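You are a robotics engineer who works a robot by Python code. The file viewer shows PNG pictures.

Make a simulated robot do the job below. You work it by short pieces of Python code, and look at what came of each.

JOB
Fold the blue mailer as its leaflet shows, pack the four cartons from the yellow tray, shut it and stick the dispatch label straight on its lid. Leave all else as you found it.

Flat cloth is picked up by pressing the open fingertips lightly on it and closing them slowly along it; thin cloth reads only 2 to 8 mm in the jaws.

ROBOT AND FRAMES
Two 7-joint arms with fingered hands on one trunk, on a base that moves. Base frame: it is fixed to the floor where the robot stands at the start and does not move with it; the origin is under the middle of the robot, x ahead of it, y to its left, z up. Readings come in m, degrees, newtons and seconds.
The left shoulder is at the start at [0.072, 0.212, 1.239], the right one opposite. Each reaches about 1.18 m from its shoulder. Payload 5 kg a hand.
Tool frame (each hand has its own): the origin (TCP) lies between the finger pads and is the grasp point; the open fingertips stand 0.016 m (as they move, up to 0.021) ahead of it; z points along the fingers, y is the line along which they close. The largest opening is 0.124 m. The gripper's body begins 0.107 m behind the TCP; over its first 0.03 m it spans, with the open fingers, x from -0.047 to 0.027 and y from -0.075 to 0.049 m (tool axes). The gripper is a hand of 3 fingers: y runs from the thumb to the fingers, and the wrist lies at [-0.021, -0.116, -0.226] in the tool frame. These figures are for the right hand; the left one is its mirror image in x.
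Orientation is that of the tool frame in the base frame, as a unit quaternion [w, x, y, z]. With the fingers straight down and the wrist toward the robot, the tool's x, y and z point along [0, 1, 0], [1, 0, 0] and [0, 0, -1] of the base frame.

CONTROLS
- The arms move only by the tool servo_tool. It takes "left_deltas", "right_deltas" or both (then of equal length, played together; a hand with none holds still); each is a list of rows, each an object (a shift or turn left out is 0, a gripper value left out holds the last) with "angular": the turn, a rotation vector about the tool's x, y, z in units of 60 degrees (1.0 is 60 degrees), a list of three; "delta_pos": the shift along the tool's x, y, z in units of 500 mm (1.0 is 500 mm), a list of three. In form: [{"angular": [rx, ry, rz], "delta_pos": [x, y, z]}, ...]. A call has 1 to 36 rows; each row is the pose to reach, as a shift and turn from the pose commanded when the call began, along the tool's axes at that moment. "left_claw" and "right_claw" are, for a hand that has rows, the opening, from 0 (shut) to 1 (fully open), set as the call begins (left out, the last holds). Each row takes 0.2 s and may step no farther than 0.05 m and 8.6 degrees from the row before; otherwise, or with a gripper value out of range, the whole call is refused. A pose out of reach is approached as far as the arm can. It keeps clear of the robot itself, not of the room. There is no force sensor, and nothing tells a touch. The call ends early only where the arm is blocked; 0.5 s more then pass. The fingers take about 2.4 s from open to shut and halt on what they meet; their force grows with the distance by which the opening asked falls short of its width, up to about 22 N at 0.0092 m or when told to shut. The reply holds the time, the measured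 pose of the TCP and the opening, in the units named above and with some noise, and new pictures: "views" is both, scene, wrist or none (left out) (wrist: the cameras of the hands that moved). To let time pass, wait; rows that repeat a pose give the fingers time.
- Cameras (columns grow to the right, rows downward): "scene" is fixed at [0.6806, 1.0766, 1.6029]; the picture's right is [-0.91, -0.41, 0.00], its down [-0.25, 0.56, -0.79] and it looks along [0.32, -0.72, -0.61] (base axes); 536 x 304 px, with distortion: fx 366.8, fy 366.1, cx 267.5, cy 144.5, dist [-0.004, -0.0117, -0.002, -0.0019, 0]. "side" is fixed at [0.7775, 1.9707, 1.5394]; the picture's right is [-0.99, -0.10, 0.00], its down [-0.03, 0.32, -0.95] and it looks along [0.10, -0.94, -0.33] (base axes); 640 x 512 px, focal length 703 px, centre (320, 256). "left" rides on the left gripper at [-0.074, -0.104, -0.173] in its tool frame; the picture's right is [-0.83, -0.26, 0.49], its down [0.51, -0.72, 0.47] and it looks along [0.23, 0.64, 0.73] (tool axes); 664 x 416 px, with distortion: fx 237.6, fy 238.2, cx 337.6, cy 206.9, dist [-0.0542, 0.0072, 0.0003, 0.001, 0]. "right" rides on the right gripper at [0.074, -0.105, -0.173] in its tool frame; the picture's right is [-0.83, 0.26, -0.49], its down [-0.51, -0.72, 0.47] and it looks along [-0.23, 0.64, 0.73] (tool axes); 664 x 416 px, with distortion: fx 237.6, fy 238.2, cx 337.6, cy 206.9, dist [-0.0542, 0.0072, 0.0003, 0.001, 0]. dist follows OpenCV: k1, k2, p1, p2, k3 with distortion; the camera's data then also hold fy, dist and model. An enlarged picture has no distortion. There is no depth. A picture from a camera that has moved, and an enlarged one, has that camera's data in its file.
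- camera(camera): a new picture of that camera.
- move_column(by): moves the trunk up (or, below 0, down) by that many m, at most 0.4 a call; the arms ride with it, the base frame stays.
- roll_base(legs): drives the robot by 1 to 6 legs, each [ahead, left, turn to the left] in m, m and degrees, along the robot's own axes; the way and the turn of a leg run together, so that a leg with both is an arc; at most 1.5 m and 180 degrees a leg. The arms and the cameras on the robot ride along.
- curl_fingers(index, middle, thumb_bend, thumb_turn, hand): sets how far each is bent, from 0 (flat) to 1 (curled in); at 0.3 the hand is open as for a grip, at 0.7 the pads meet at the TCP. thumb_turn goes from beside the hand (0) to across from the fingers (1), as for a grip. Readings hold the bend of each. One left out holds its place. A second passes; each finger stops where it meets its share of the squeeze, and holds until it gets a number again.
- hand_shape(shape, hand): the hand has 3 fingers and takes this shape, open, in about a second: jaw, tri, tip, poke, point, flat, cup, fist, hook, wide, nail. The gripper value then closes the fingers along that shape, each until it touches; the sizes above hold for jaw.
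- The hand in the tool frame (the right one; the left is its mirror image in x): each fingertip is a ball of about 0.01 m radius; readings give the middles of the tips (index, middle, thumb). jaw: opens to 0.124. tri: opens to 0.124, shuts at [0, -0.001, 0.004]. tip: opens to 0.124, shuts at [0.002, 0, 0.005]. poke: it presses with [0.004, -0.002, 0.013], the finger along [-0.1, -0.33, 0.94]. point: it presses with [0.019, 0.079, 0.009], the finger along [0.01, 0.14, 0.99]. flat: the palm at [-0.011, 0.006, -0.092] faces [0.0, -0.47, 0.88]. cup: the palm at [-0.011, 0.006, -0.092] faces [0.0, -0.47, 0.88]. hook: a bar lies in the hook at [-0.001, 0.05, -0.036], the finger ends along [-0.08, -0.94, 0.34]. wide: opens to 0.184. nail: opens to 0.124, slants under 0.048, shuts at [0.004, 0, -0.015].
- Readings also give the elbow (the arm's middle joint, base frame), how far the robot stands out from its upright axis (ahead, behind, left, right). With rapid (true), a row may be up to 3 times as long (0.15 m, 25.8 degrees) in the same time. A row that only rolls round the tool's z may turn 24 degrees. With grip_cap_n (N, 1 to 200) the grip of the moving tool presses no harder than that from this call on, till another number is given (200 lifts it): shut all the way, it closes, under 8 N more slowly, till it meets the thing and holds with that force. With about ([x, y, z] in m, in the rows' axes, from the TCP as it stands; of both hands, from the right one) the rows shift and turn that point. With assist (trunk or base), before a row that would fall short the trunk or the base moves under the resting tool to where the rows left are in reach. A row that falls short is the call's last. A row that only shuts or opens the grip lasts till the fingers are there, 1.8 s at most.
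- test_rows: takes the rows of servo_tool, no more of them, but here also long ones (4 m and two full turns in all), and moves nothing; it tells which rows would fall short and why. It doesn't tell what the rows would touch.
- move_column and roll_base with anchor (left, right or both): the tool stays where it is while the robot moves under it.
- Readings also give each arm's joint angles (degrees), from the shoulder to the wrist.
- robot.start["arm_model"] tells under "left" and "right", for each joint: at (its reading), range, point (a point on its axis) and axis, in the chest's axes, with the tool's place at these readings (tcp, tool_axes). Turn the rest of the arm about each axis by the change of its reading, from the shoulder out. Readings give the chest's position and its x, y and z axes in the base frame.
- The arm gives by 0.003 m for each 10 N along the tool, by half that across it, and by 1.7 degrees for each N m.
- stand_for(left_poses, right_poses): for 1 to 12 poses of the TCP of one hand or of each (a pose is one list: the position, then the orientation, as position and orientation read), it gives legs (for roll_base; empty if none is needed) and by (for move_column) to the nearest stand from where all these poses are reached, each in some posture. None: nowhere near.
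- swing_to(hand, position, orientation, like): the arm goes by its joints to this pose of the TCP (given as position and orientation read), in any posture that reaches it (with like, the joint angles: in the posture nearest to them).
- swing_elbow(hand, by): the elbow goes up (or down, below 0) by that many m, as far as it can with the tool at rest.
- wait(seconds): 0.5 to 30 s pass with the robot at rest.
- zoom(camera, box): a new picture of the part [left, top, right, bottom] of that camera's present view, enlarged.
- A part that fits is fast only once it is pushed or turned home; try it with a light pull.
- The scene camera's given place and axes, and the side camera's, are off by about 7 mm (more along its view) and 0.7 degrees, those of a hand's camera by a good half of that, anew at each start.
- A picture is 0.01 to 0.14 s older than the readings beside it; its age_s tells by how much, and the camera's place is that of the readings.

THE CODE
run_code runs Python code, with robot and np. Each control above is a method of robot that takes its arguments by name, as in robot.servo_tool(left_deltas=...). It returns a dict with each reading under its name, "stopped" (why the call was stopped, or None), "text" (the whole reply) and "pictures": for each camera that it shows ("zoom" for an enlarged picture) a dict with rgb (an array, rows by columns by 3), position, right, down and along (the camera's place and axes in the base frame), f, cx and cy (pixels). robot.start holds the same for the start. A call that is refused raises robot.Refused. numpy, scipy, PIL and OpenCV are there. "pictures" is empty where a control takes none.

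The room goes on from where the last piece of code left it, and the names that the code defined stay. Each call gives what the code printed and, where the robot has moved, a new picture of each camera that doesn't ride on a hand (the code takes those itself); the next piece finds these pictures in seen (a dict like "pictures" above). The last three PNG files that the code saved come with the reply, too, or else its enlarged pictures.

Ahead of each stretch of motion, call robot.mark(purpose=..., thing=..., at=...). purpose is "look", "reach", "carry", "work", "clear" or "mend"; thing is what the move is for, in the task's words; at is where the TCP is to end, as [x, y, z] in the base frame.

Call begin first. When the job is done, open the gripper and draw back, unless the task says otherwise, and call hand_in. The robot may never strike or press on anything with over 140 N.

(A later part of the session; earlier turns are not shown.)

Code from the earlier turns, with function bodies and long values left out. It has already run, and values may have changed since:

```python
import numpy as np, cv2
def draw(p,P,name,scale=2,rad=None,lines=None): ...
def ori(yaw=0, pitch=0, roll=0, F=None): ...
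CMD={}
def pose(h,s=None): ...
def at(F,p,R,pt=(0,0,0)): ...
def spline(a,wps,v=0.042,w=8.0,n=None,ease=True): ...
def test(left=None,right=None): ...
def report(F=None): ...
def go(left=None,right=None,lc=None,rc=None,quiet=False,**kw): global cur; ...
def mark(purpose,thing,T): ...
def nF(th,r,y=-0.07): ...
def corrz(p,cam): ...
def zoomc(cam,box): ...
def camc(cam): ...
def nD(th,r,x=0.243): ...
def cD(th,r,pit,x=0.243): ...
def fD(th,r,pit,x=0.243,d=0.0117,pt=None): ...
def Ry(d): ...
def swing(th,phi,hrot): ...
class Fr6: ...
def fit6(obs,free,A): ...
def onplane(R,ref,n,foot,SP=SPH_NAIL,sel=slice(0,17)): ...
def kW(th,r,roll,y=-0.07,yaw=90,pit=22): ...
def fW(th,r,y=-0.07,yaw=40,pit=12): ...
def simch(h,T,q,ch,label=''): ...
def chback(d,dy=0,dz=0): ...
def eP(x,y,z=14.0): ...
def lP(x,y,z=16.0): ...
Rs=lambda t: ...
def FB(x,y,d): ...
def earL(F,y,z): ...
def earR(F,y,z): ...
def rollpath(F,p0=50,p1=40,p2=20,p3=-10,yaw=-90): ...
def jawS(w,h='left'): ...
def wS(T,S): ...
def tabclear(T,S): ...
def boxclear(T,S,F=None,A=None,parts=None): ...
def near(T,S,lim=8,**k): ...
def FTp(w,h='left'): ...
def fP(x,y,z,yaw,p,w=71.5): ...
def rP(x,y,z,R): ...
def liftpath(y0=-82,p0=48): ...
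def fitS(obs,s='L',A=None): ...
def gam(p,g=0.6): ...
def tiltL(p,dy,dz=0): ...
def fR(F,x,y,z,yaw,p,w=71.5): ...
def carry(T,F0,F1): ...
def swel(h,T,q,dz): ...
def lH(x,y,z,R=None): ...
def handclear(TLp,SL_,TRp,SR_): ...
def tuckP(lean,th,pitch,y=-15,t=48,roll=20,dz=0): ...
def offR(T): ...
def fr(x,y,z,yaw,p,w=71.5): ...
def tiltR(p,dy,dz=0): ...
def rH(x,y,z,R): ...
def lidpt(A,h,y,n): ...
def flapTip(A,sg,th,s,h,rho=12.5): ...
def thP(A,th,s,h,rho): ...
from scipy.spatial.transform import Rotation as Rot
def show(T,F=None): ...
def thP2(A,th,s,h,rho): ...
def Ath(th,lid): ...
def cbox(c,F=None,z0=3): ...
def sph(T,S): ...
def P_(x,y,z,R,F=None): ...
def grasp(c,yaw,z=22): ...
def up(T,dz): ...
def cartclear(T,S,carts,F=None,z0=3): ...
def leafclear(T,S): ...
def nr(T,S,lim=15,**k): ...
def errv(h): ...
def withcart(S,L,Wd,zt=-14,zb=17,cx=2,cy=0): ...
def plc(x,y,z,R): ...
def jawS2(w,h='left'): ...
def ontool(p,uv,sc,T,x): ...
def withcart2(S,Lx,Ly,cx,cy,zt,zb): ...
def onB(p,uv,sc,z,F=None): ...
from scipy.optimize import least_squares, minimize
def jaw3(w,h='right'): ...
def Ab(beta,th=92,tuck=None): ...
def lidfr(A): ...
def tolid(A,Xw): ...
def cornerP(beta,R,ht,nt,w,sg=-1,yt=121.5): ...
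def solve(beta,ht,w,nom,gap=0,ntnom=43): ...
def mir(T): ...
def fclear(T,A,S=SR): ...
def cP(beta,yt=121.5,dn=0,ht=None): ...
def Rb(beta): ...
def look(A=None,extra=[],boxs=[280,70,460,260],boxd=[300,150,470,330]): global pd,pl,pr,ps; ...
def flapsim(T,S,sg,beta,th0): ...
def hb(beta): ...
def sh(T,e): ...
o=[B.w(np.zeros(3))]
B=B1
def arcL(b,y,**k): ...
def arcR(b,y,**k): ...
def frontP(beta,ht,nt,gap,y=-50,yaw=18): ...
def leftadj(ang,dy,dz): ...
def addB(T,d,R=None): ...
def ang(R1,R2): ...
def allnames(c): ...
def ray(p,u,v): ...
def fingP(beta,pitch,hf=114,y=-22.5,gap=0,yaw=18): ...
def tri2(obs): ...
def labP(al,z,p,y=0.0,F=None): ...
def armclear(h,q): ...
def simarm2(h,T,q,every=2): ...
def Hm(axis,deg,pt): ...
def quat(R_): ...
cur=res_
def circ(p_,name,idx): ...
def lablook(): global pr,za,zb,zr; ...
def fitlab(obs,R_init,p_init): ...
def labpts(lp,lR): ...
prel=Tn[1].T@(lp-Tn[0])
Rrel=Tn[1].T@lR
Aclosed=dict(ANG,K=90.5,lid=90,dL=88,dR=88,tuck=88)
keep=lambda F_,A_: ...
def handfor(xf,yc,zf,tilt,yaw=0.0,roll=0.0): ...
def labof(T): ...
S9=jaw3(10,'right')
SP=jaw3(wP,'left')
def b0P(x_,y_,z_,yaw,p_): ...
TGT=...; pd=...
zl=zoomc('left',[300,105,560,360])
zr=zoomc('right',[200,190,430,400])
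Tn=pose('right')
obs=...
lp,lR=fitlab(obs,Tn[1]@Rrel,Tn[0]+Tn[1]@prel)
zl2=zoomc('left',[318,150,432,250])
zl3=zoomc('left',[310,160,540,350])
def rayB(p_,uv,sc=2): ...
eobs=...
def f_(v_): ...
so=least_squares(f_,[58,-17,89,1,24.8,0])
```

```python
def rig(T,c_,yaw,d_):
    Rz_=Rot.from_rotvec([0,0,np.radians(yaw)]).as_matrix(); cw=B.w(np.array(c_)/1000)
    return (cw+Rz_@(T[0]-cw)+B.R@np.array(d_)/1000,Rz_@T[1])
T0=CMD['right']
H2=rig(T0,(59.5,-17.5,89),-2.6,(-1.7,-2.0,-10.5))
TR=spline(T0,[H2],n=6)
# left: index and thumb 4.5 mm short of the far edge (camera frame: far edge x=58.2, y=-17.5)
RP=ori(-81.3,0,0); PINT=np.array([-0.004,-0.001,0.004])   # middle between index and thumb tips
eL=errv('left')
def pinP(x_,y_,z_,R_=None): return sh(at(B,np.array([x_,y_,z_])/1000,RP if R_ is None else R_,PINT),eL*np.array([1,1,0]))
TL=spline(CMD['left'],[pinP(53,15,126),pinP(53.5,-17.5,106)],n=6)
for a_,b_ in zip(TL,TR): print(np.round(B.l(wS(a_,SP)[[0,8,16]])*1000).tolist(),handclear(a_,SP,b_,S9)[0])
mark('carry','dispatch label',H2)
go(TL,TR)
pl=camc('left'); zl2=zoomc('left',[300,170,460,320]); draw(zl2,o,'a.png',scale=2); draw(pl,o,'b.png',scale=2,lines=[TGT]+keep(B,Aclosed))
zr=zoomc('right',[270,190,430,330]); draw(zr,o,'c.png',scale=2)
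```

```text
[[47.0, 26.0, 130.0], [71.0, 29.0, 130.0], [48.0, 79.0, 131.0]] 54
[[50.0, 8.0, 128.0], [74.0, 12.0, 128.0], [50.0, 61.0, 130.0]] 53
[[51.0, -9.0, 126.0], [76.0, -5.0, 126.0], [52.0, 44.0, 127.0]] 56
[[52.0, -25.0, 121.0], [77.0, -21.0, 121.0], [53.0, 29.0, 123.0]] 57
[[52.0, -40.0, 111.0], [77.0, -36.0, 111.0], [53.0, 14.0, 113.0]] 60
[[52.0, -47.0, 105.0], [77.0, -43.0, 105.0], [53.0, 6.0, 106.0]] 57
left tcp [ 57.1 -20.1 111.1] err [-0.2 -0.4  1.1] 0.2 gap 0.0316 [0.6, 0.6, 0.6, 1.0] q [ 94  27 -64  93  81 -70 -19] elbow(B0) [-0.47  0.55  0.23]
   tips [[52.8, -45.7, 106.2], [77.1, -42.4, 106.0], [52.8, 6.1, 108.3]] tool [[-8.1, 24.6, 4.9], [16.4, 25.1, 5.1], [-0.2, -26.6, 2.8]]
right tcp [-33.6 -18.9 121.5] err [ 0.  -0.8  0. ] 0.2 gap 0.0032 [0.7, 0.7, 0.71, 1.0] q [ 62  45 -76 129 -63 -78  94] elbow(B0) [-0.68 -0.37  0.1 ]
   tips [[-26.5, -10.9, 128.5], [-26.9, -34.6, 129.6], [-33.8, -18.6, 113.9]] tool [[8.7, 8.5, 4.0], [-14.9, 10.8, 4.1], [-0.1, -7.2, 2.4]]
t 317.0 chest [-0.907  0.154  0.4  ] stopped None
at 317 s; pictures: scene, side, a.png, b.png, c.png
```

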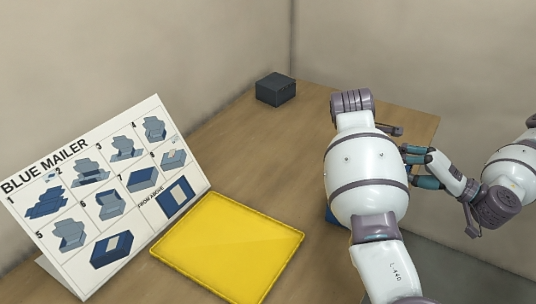

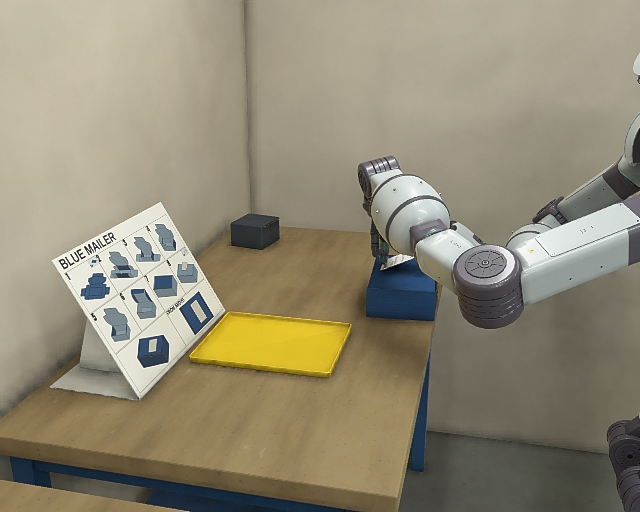

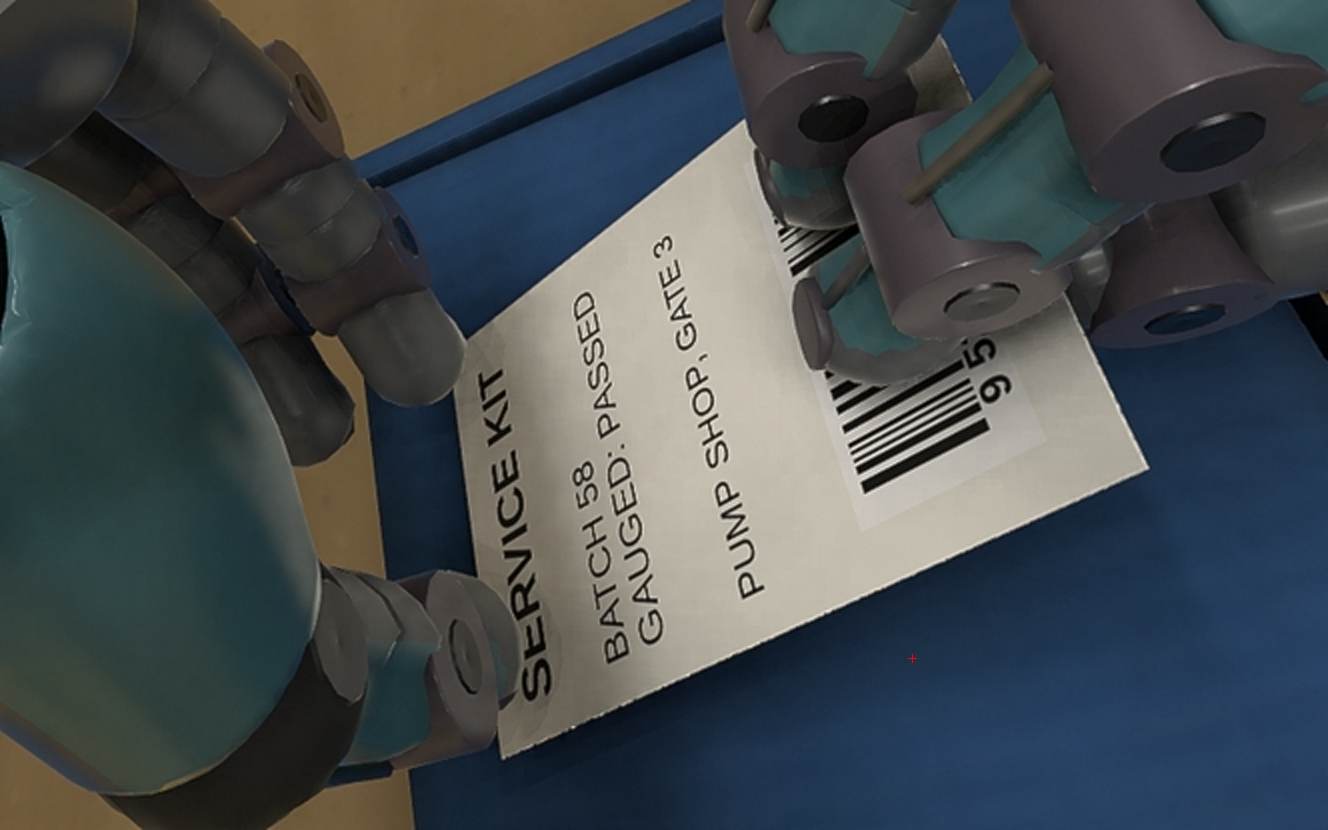

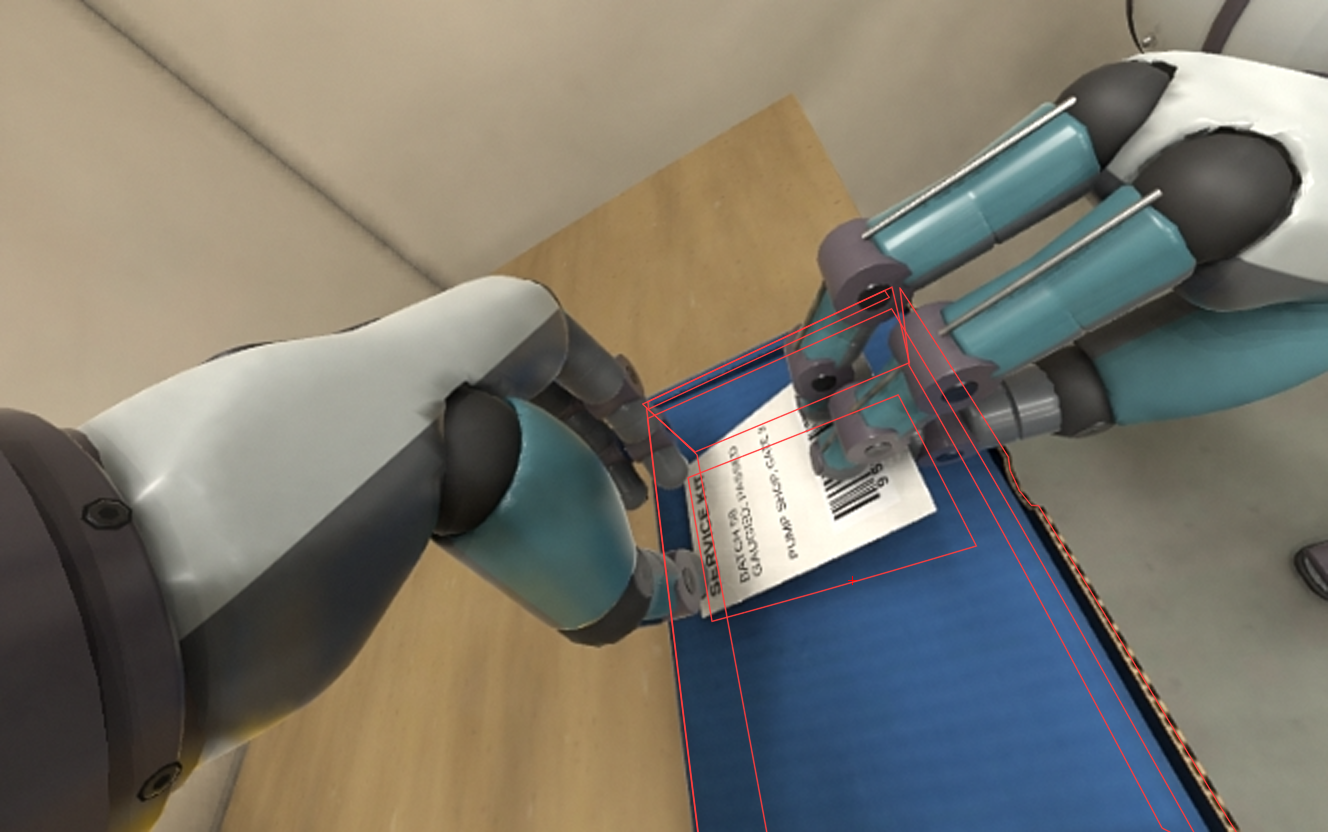

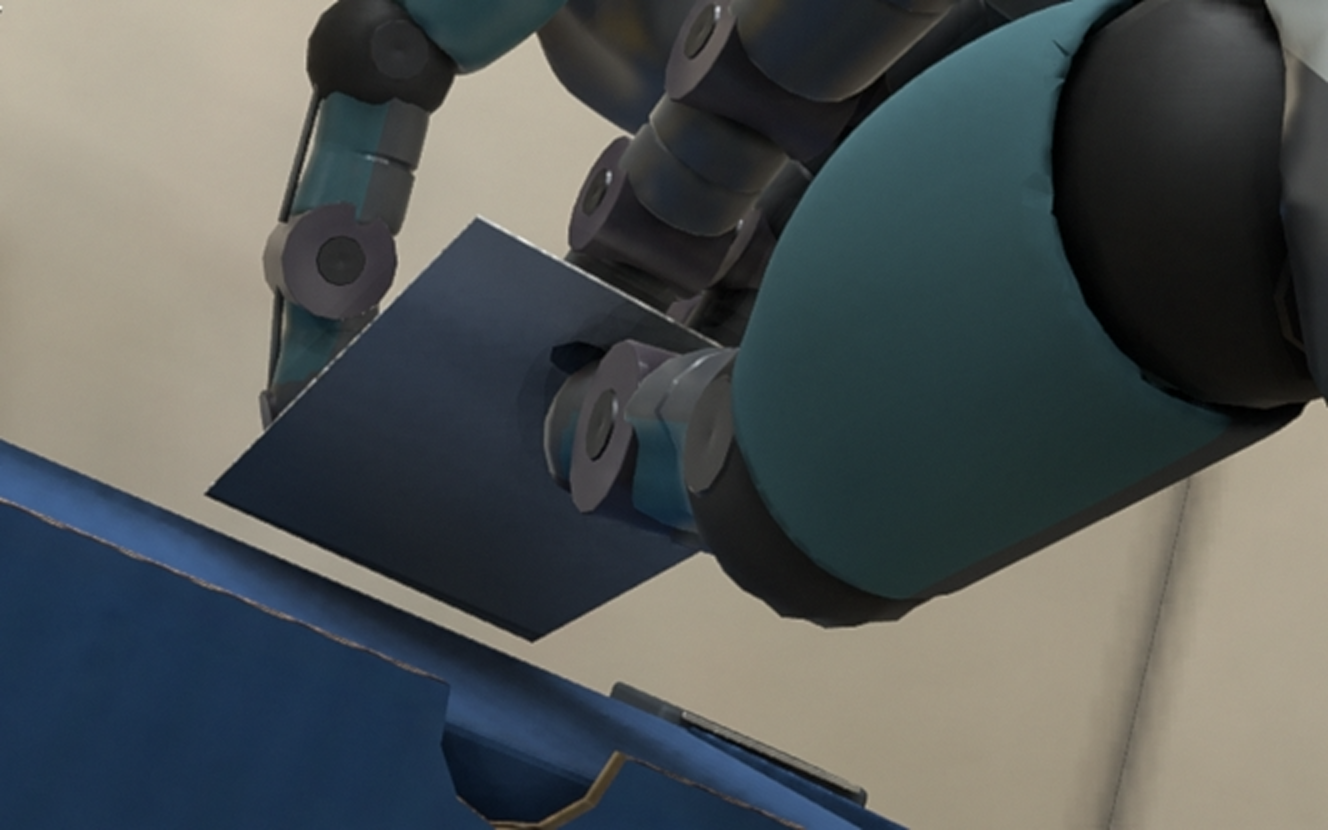

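```python
eobs=[(zl2,(501,759),115,38),(zl2,(1149,468),0,38),(zl2,(470,337),None,-38),(zl2,(744,121),None,-38),(zl2,(455,400),115,None),(zl2,(476,572),115,None),(zl2,(943,37),0,-38),(zl2,(1067,294),0,None),(zl2,(830,612),None,38)]
def f_(v_):
    R_=Rot.from_euler('ZYX',v_[3:],degrees=True).as_matrix(); p0_=v_[:3]-R_[:,0]*115; out=[]
    for p_,uv,a_,b_ in eobs:
        o_,d_=rayB(p_,uv); o_=R_.T@(o_-p0_); d_=R_.T@d_; X=o_-d_*o_[2]/d_[2]
        if a_ is not None: out.append(X[0]-a_)
        if b_ is not None: out.append(X[1]-b_)
    return out+[(v_[2]-79.3)*0.5,(v_[4]-25.2)*0.4,v_[5]*0.8]
so=least_squares(f_,[58,-17,79,0,25,0]); print(np.round(so.x,2),np.round(so.fun,1))
for nm,p_,uv,z_ in [('hinge',zl2,(368,410),75),('hinge',zl2,(387,580),75),('hinge',zl2,(414,828),75),('hinge',pl,(694,828),75),('lid right',zl2,(380,188),74.8),('lid right',zl2,(722,43),74),('wall R outer',zl2,(358,160),76),('wall R outer',zl2,(692,2),76)]:
    print(nm,onB(p_,uv,2,z_))
```

```text
[ 59.05 -22.74  78.58  -1.37  21.2   -0.12] [ 0.2  1.7  0.2 -1.8 -0.1 -4.4 -0.7  0.   0.2  4.7  0.1 -0.3 -0.4 -1.6
 -0.1]
hinge [ 79.5 -57.5  75. ]
hinge [ 79.6 -20.8  75. ]
hinge [79.9 23.1 75. ]
hinge [79.5 92.5 75. ]
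lid right [  69.8 -111.8   74.8]
lid right [ -13.7 -109.4   74. ]
wall R outer [  73.9 -121.5   76. ]
wall R outer [ -11.  -121.7   76. ]
at 317 s; pictures: none, as the robot has not moved
```

```python
eobs[6]=(zl2,(943,37),0,None)
so=least_squares(f_,[58,-17,79,0,25,0]); print(np.round(so.x,2),np.round(so.fun,1))
print(np.round(B.l(labof(pose('right')))*1000,1)[:4].tolist())
```

```text
[ 57.43 -20.6   81.64  -1.1   24.63   0.3 ] [ 0.5  0.4 -0.1 -0.1 -0.1 -0.4 -0.3  0.4 -0.3 -0.3  0.2  1.2 -0.2  0.2]
[[-47.2, 20.5, 127.4], [57.3, 16.1, 79.6], [54.1, -59.8, 79.3], [-50.4, -55.5, 127.1]]
at 317 s; pictures: none, as the robot has not moved
```

```python
T0=CMD['right']
H3=rig(T0,(57.4,-20.6,80),1.1,(0.4,1.3,-1.5)); H4=rig(T0,(57.4,-20.6,80),1.1,(0.4,1.3,-6))
TR=[H3,H3,rig(T0,(57.4,-20.6,80),1.1,(0.4,1.3,-4)),H4,H4,H4]
L0=CMD['left']
TL=[addB(L0,(0,0,dz_)) for dz_ in (-2,-6,-10,-14,-17.5,-19.5)]
mark('carry','dispatch label',H4)
go(TL,TR)
pl=camc('left'); zl2=zoomc('left',[300,170,460,320]); draw(zl2,o,'a.png',scale=2,lines=[TGT])
zr=zoomc('right',[250,190,430,350]); draw(zr,o,'c.png',scale=2)
pd=zoomc('side',[360,235,440,300]); draw(pd,o,'b.png',scale=2,lines=[TGT])
```

```text
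left tcp [ 58.3 -17.9  96.7] err [1.1 1.9 6.2] 0.4 gap 0.0326 [0.61, 0.6, 0.59, 1.0] q [ 93  27 -64  93  80 -69 -20] elbow(B0) [-0.48  0.55  0.22]
   tips [[54.4, -43.0, 92.6], [78.5, -40.1, 91.7], [55.4, 7.8, 93.4]] tool [[-7.8, 24.2, 4.2], [16.4, 25.1, 5.1], [1.1, -25.8, 3.2]]
right tcp [-33.9 -18.5 115.2] err [-0.7  0.  -0.3] 0.1 gap 0.0032 [0.7, 0.7, 0.71, 1.0] q [ 62  45 -76 128 -64 -77  96] elbow(B0) [-0.69 -0.37  0.1 ]
   tips [[-26.6, -10.1, 121.6], [-27.0, -34.1, 123.3], [-34.8, -18.1, 107.4]] tool [[8.9, 8.0, 4.5], [-14.9, 10.8, 4.1], [0.0, -7.6, 1.8]]
t 318.6 chest [-0.908  0.155  0.4  ] stopped None
at 319 s; pictures: scene, side, a.png, c.png, b.png
```

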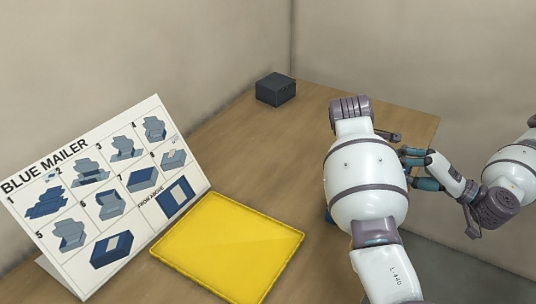

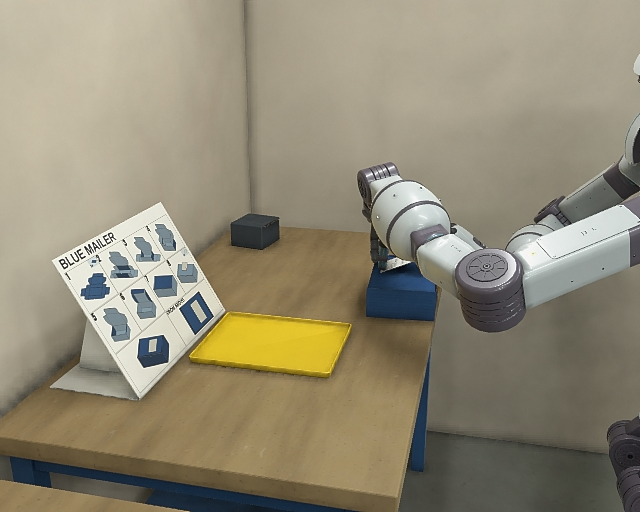

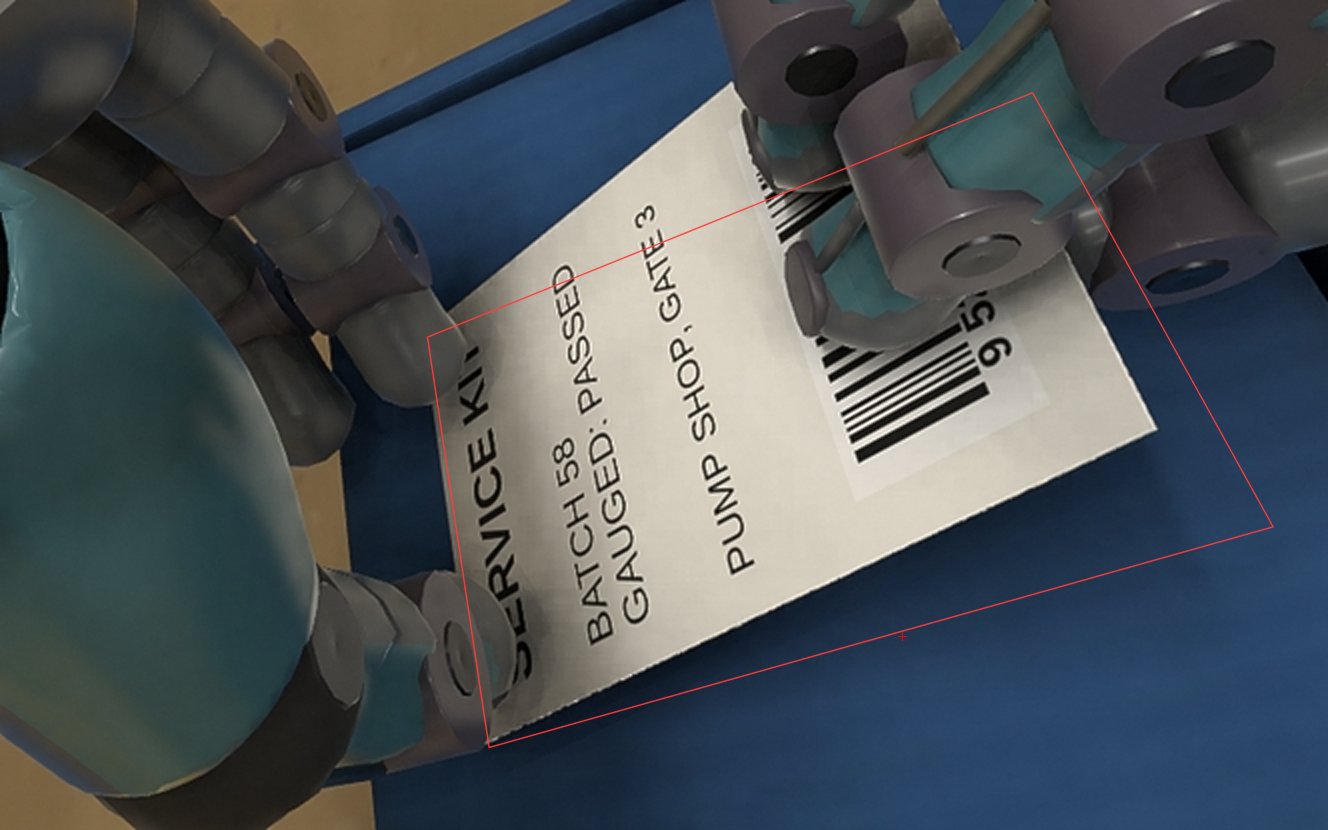

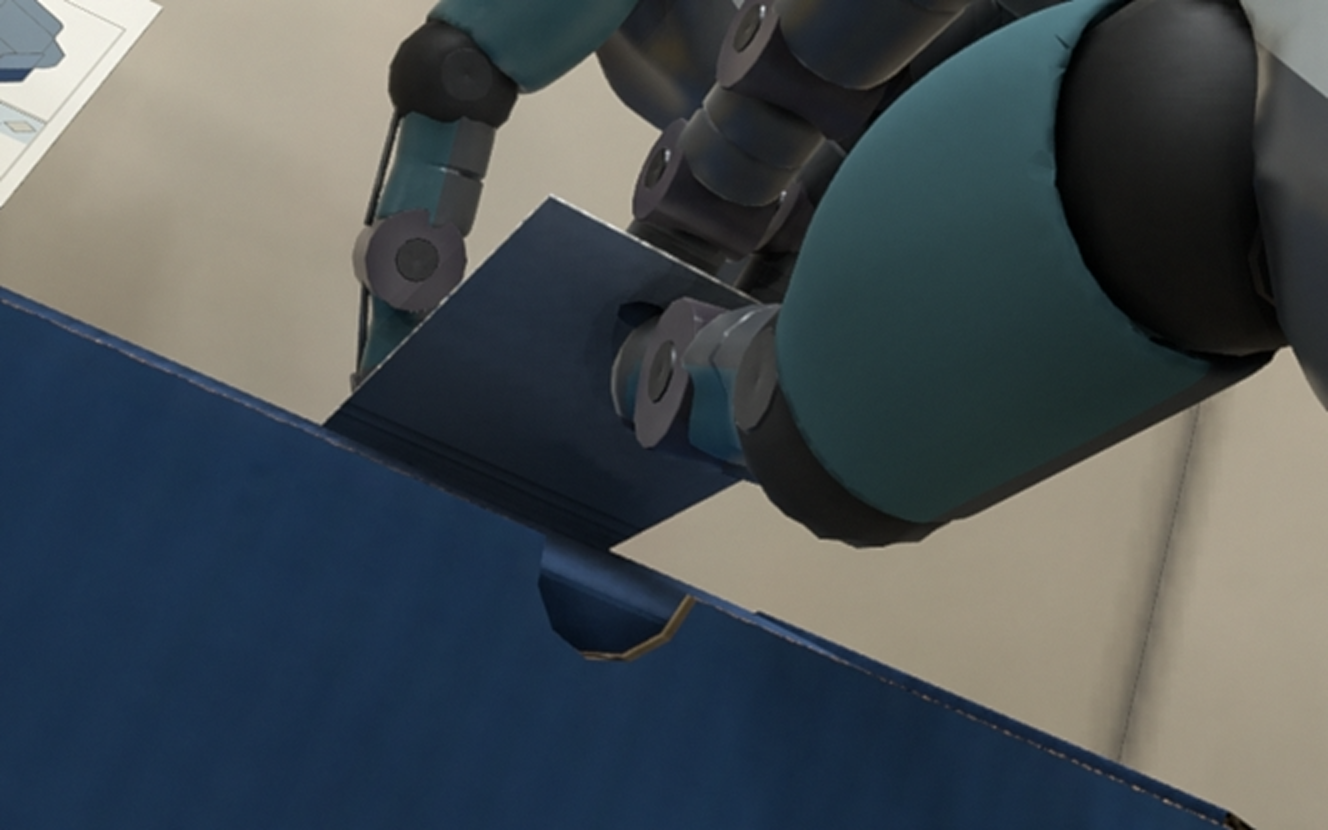

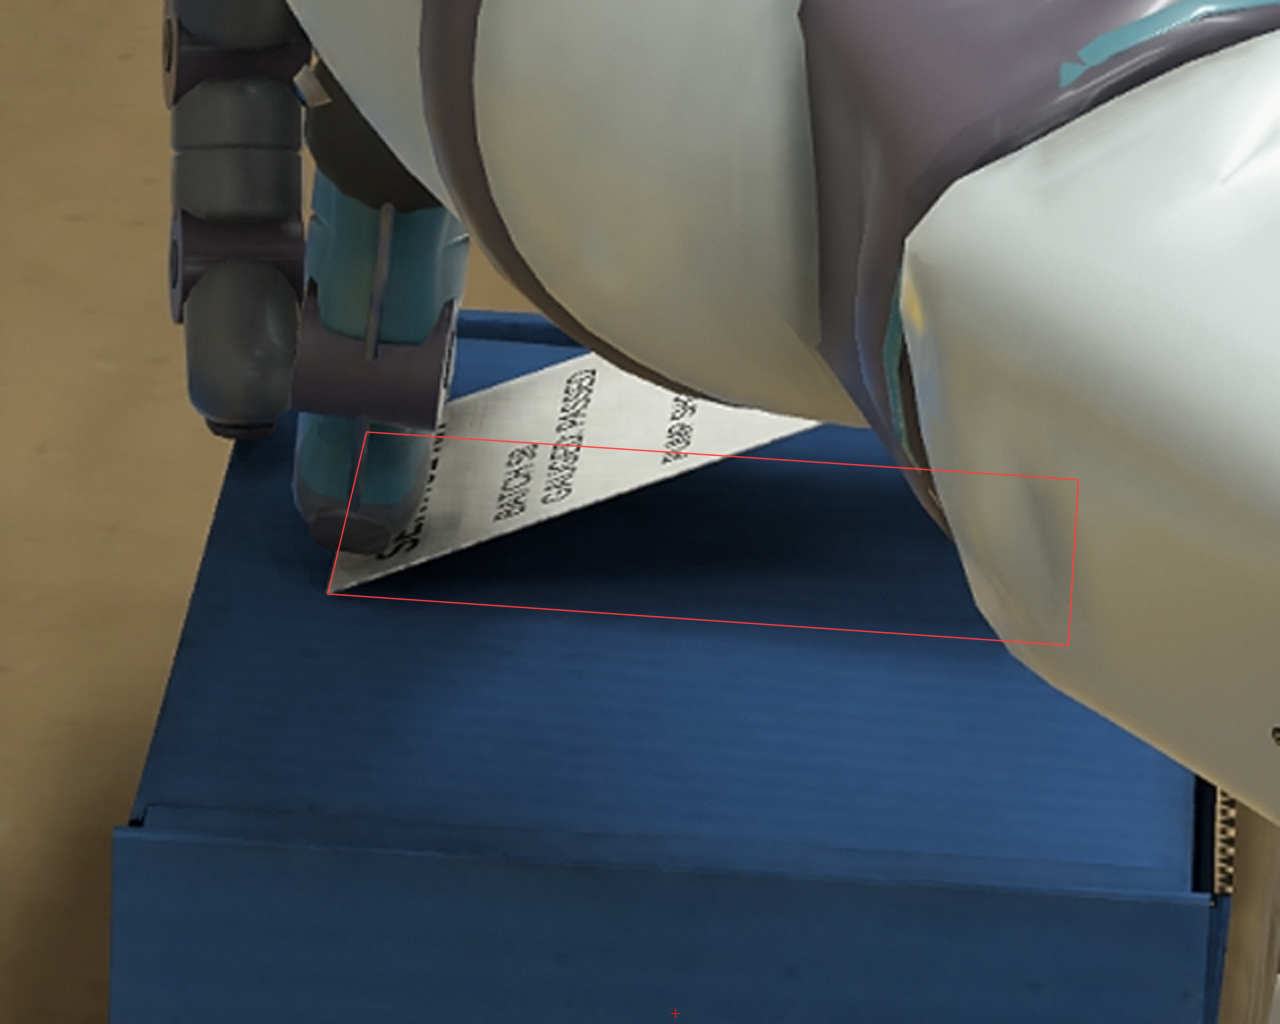

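```python
eobs=[(zl2,(486,743),115,38),(zl2,(1157,429),0,38),(zl2,(448,311),None,-38),(zl2,(731,86),None,-38),(zl2,(433,406),115,None),(zl2,(457,570),115,None),(zl2,(1066,254),0,None),(zl2,(939,2),0,None),(zl2,(820,586),None,38)]
def f_(v_):
    R_=Rot.from_euler('ZYX',v_[3:],degrees=True).as_matrix(); p0_=v_[:3]-R_[:,0]*115; out=[]
    for p_,uv,a_,b_ in eobs:
        o_,d_=rayB(p_,uv); o_=R_.T@(o_-p0_); d_=R_.T@d_; X=o_-d_*o_[2]/d_[2]
        if a_ is not None: out.append(X[0]-a_)
        if b_ is not None: out.append(X[1]-b_)
    return out+[(v_[2]-76)*0.5,(v_[4]-24)*0.3,v_[5]*0.8]
so=least_squares(f_,[58,-17,76,0,25,0]); print(np.round(so.x,2),np.round(so.fun,1))
for nm,p_,uv,z_ in [('hinge',zl2,(330,350),75),('hinge',zl2,(350,560),75),('hinge',zl2,(375,828),75),('lid right',zl2,(350,152),74.8),('lid right',zl2,(684,2),74),('wall R outer',zl2,(339,114),76),('wall R outer',zl2,(596,2),76)]:
    print(nm,onB(p_,uv,2,z_))
R1=CMD['right']
S18=jaw3(19,'right')
Wd=[addB(R1,d_) for d_ in [(0,0,1),(0,0,2),(-5,0,2),(-16,0,1),(-32,0,1),(-50,0,5),(-62,0,14)]]
for T in Wd: print(np.round(B.l(T[0])*1000),nr(T,S18,20,A=Aclosed))
simarm2('right',Wd,np.array(cur['right_joint angles']),every=3)
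r_=test(None,Wd)
```

```text
[ 58.37 -20.36  74.93  -0.47  23.65  -0.64] [-0.6  0.1  0.2 -0.  -0.4  0.3  0.1  0.2  0.3 -0.  -0.  -0.5 -0.1 -0.5]
hinge [ 79.3 -63.4  75. ]
hinge [ 79.4 -19.2  75. ]
hinge [79.5 25.7 75. ]
lid right [  69.5 -110.4   74.8]
lid right [  -9.4 -109.1   74. ]
wall R outer [  70.5 -121.4   76. ]
wall R outer [   7.2 -117.8   76. ]
[-33. -19. 116.] {'F': (6.6, 19), 'lid': (9.2, 17), 'tuck': (9.4, 19)}
[-33. -19. 117.] {'F': (7.6, 19), 'lid': (10.2, 17), 'tuck': (10.3, 19)}
[-38. -19. 117.] {'F': (7.8, 19), 'lid': (10.2, 17), 'tuck': (11.7, 17)}
[-49. -19. 116.] {'F': (8.5, 17), 'lid': (9.5, 17), 'tuck': (9.5, 17)}
[-65. -19. 116.] {'F': (10.0, 17), 'lid': (13.1, 16), 'tuck': (14.0, 16)}
[-83. -19. 120.] {'F': (15.5, 16), 'lid': (19.3, 16), 'tuck': (19.3, 16)}
[-95. -19. 129.] {}
0 [ 62.  45. -76. 129. -63. -77.  95.] 0.0 elbow [-0.68 -0.38  0.1 ] (154, 0)
3 [ 61.  46. -77. 130. -64. -78.  95.] 0.0 elbow [-0.69 -0.38  0.1 ] (169, 0)
6 [ 59.  48. -78. 136. -67. -81.  92.] 0.0 elbow [-0.71 -0.39  0.1 ] (216, 0)
every row is in reach
right fingertips at the last pose, as now bent (base frame): [[0.651, 0.314, 0.986], [0.649, 0.29, 0.986], [0.643, 0.306, 0.971]]
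at 319 s; pictures: scene, side
```

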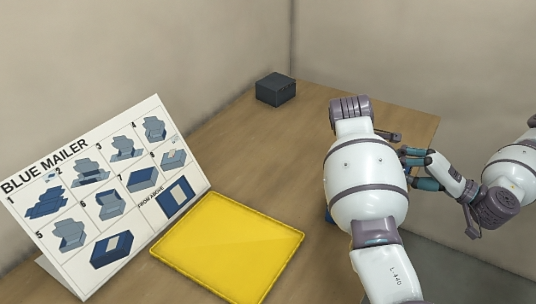

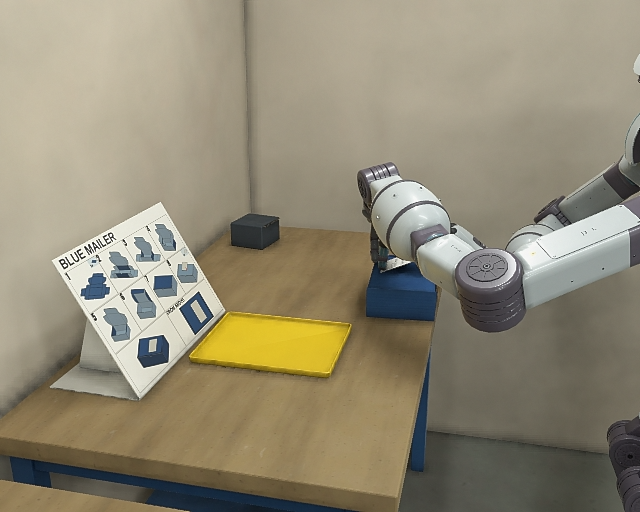

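```python
mark('clear','dispatch label',Wd[-1])
go(None,[Wd[0]]+Wd,rc=0.13)
pl=camc('left'); zl2=zoomc('left',[300,160,520,330]); draw(zl2,o,'a.png',scale=2,lines=[TGT])
zr=zoomc('right',[200,190,430,380]); draw(zr,o,'c.png',scale=2)
pd=zoomc('side',[360,235,445,305]); draw(pd,o,'b.png',scale=2)
```

```text
left tcp [ 56.1 -18.3  92.4] err [-1.1  1.4  1.9] 0.3 gap 0.0322 [0.6, 0.6, 0.59, 1.0] q [ 92  27 -64  93  80 -69 -20] elbow(B0) [-0.48  0.55  0.23]
   tips [[52.0, -44.3, 87.7], [76.3, -40.5, 87.3], [50.8, 9.0, 89.6]] tool [[-8.2, 25.0, 4.8], [16.4, 25.1, 5.1], [-1.0, -27.8, 2.7]]
right tcp [-96.5 -19.  130.2] err [-1.2 -0.5  0.7] 0.2 gap 0.0146 [0.64, 0.65, 0.65, 1.0] q [ 59  48 -79 136 -67 -81  92] elbow(B0) [-0.71 -0.39  0.1 ]
   tips [[-85.3, -11.6, 146.1], [-87.0, -35.6, 144.8], [-98.9, -17.9, 111.3]] tool [[8.5, 18.3, 4.9], [-15.5, 17.9, 4.3], [0.1, -18.6, 4.1]]
t 321.6 chest [-0.906  0.156  0.399] stopped None
at 322 s; pictures: scene, side, a.png, c.png, b.png
```

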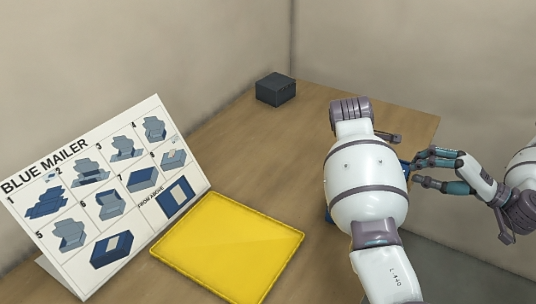

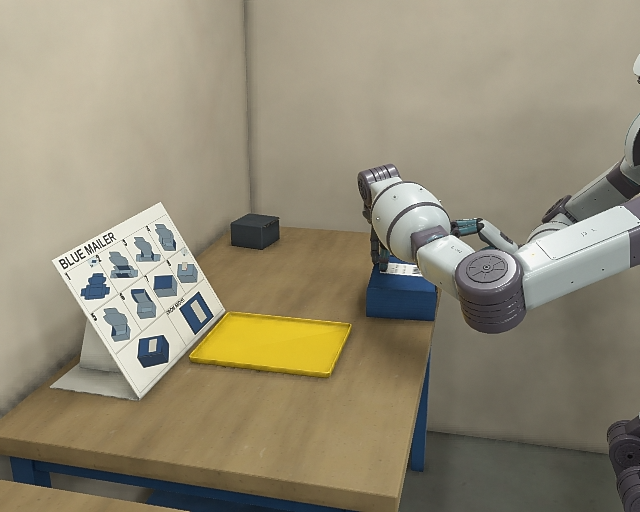

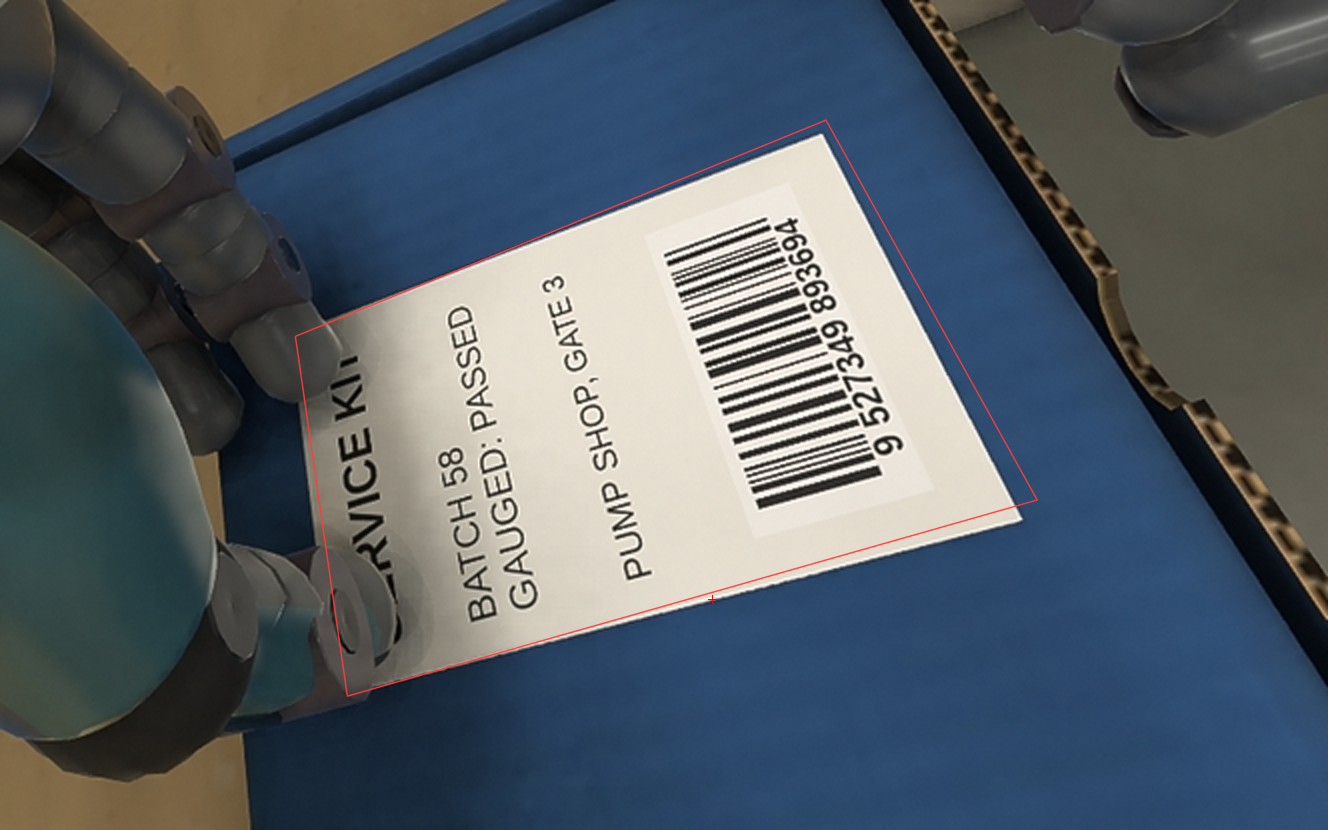

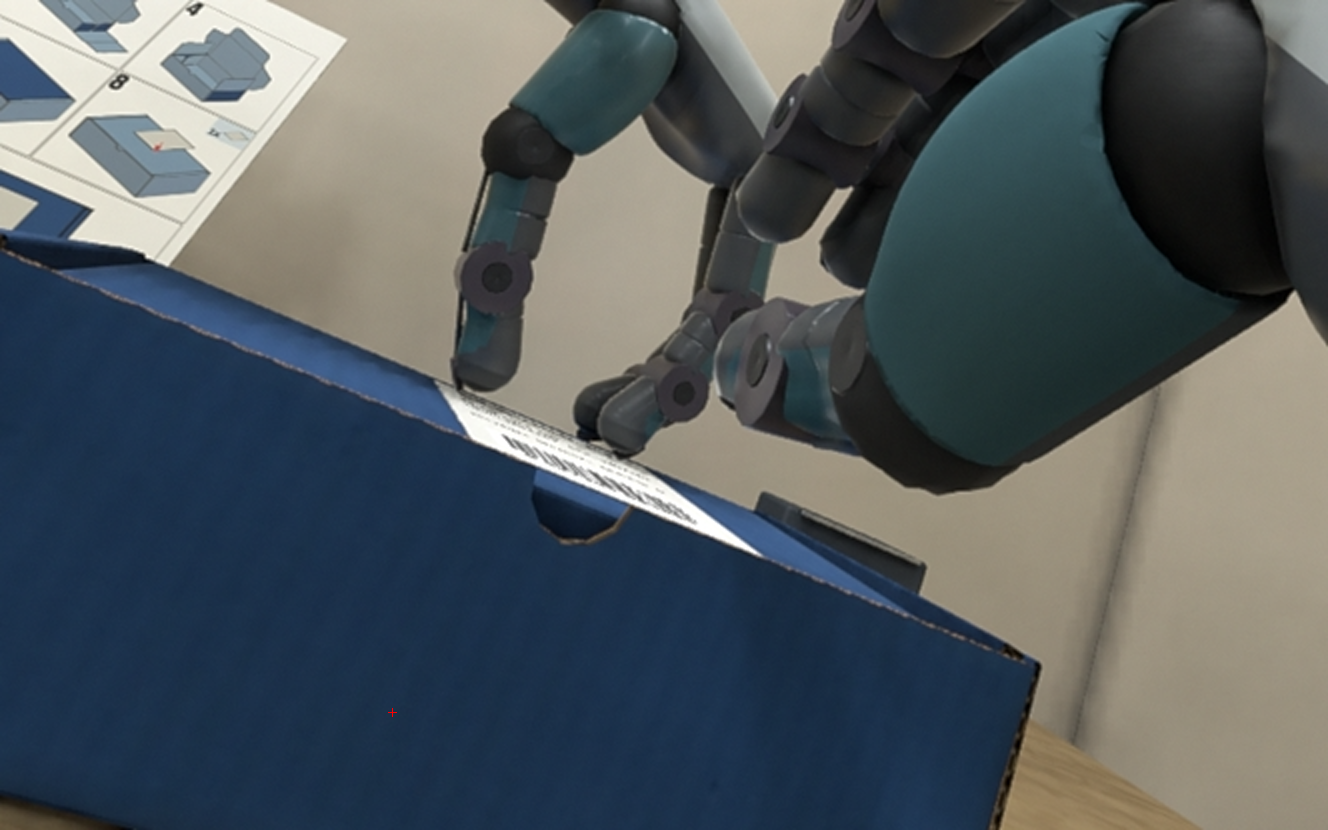

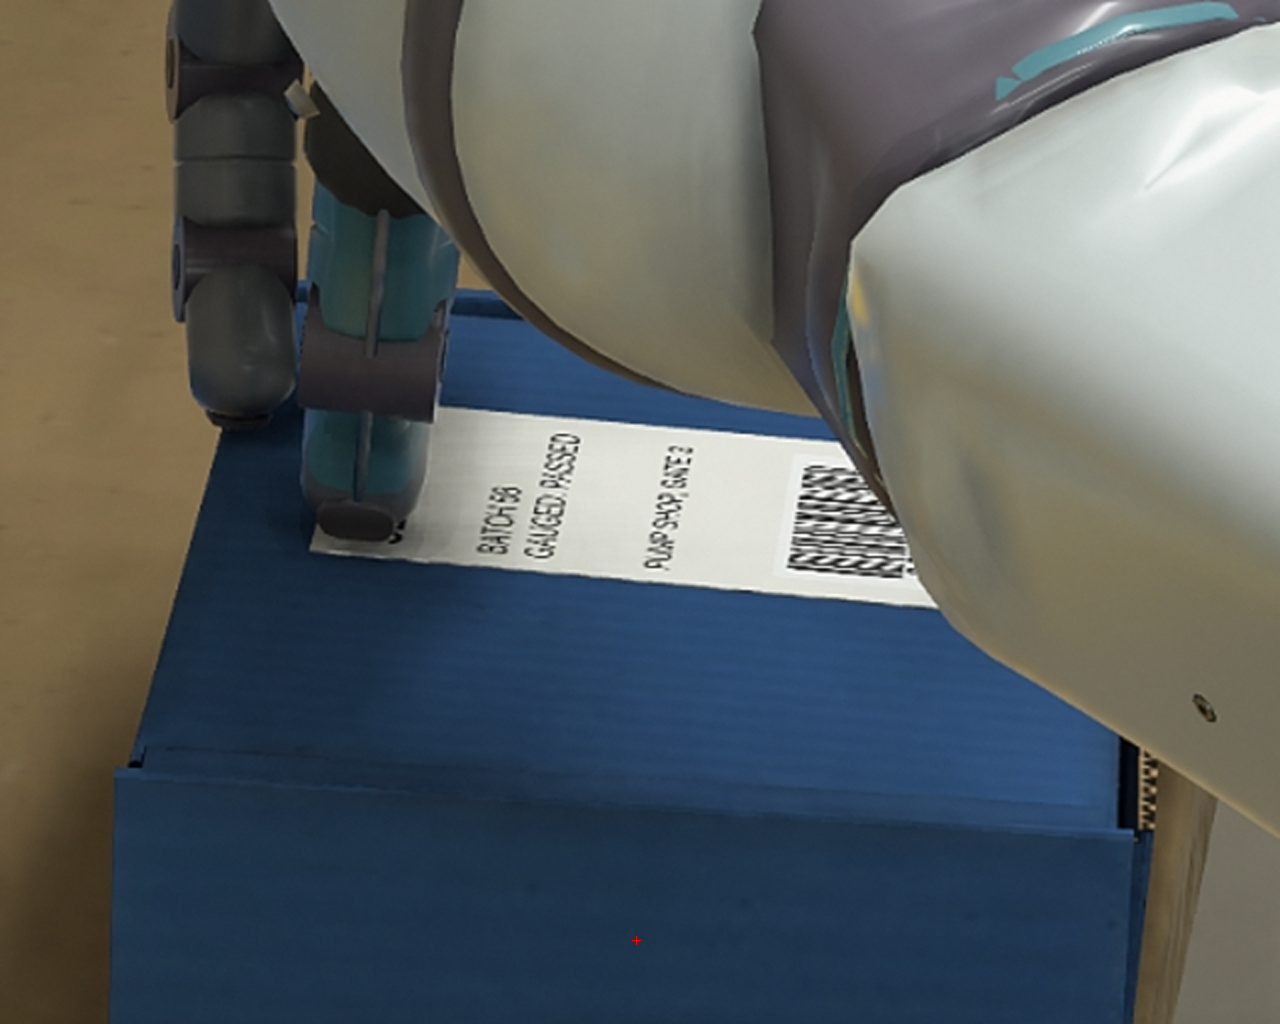

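```python
print(TGT)
report(B)
```

```text
[[0.68342023 0.34051596 0.9235    ]
 [0.7982204  0.33373939 0.9245    ]
 [0.79374197 0.25787146 0.9245    ]
 [0.6789418  0.26464802 0.9235    ]
 [0.68342023 0.34051596 0.9235    ]]
left tcp [ 56.1 -18.3  92.4] err [-1.1  1.4  1.9] 0.3 gap 0.0322 [0.6, 0.6, 0.59, 1.0] q [ 92  27 -64  93  80 -69 -20] elbow(B0) [-0.48  0.55  0.23]
   tips [[52.0, -44.3, 87.7], [76.3, -40.5, 87.3], [50.8, 9.0, 89.6]] tool [[-8.2, 25.0, 4.8], [16.4, 25.1, 5.1], [-1.0, -27.8, 2.7]]
right tcp [-96.5 -19.  130.2] err [-1.2 -0.5  0.7] 0.2 gap 0.0146 [0.64, 0.65, 0.65, 1.0] q [ 59  48 -79 136 -67 -81  92] elbow(B0) [-0.71 -0.39  0.1 ]
   tips [[-85.3, -11.6, 146.1], [-87.0, -35.6, 144.8], [-98.9, -17.9, 111.3]] tool [[8.5, 18.3, 4.9], [-15.5, 17.9, 4.3], [0.1, -18.6, 4.1]]
t 321.6 chest [-0.906  0.156  0.399] stopped None
at 322 s; pictures: none, as the robot has not moved
```

```python
pl=zoomc('left',[260,120,560,350]); draw(pl,None,'l.png',scale=1.5,lines=[TGT])
ps=zoomc('scene',[310,130,430,250]); draw(ps,None,'s.png',scale=1.5,lines=[TGT])
pd=zoomc('side',[360,235,445,305]); draw(pd,None,'d.png',scale=1.5,lines=[TGT])
print(pl['rgb'].shape)
```

```text
(415, 664, 3)
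at 322 s; pictures: l.png, s.png, d.png
```

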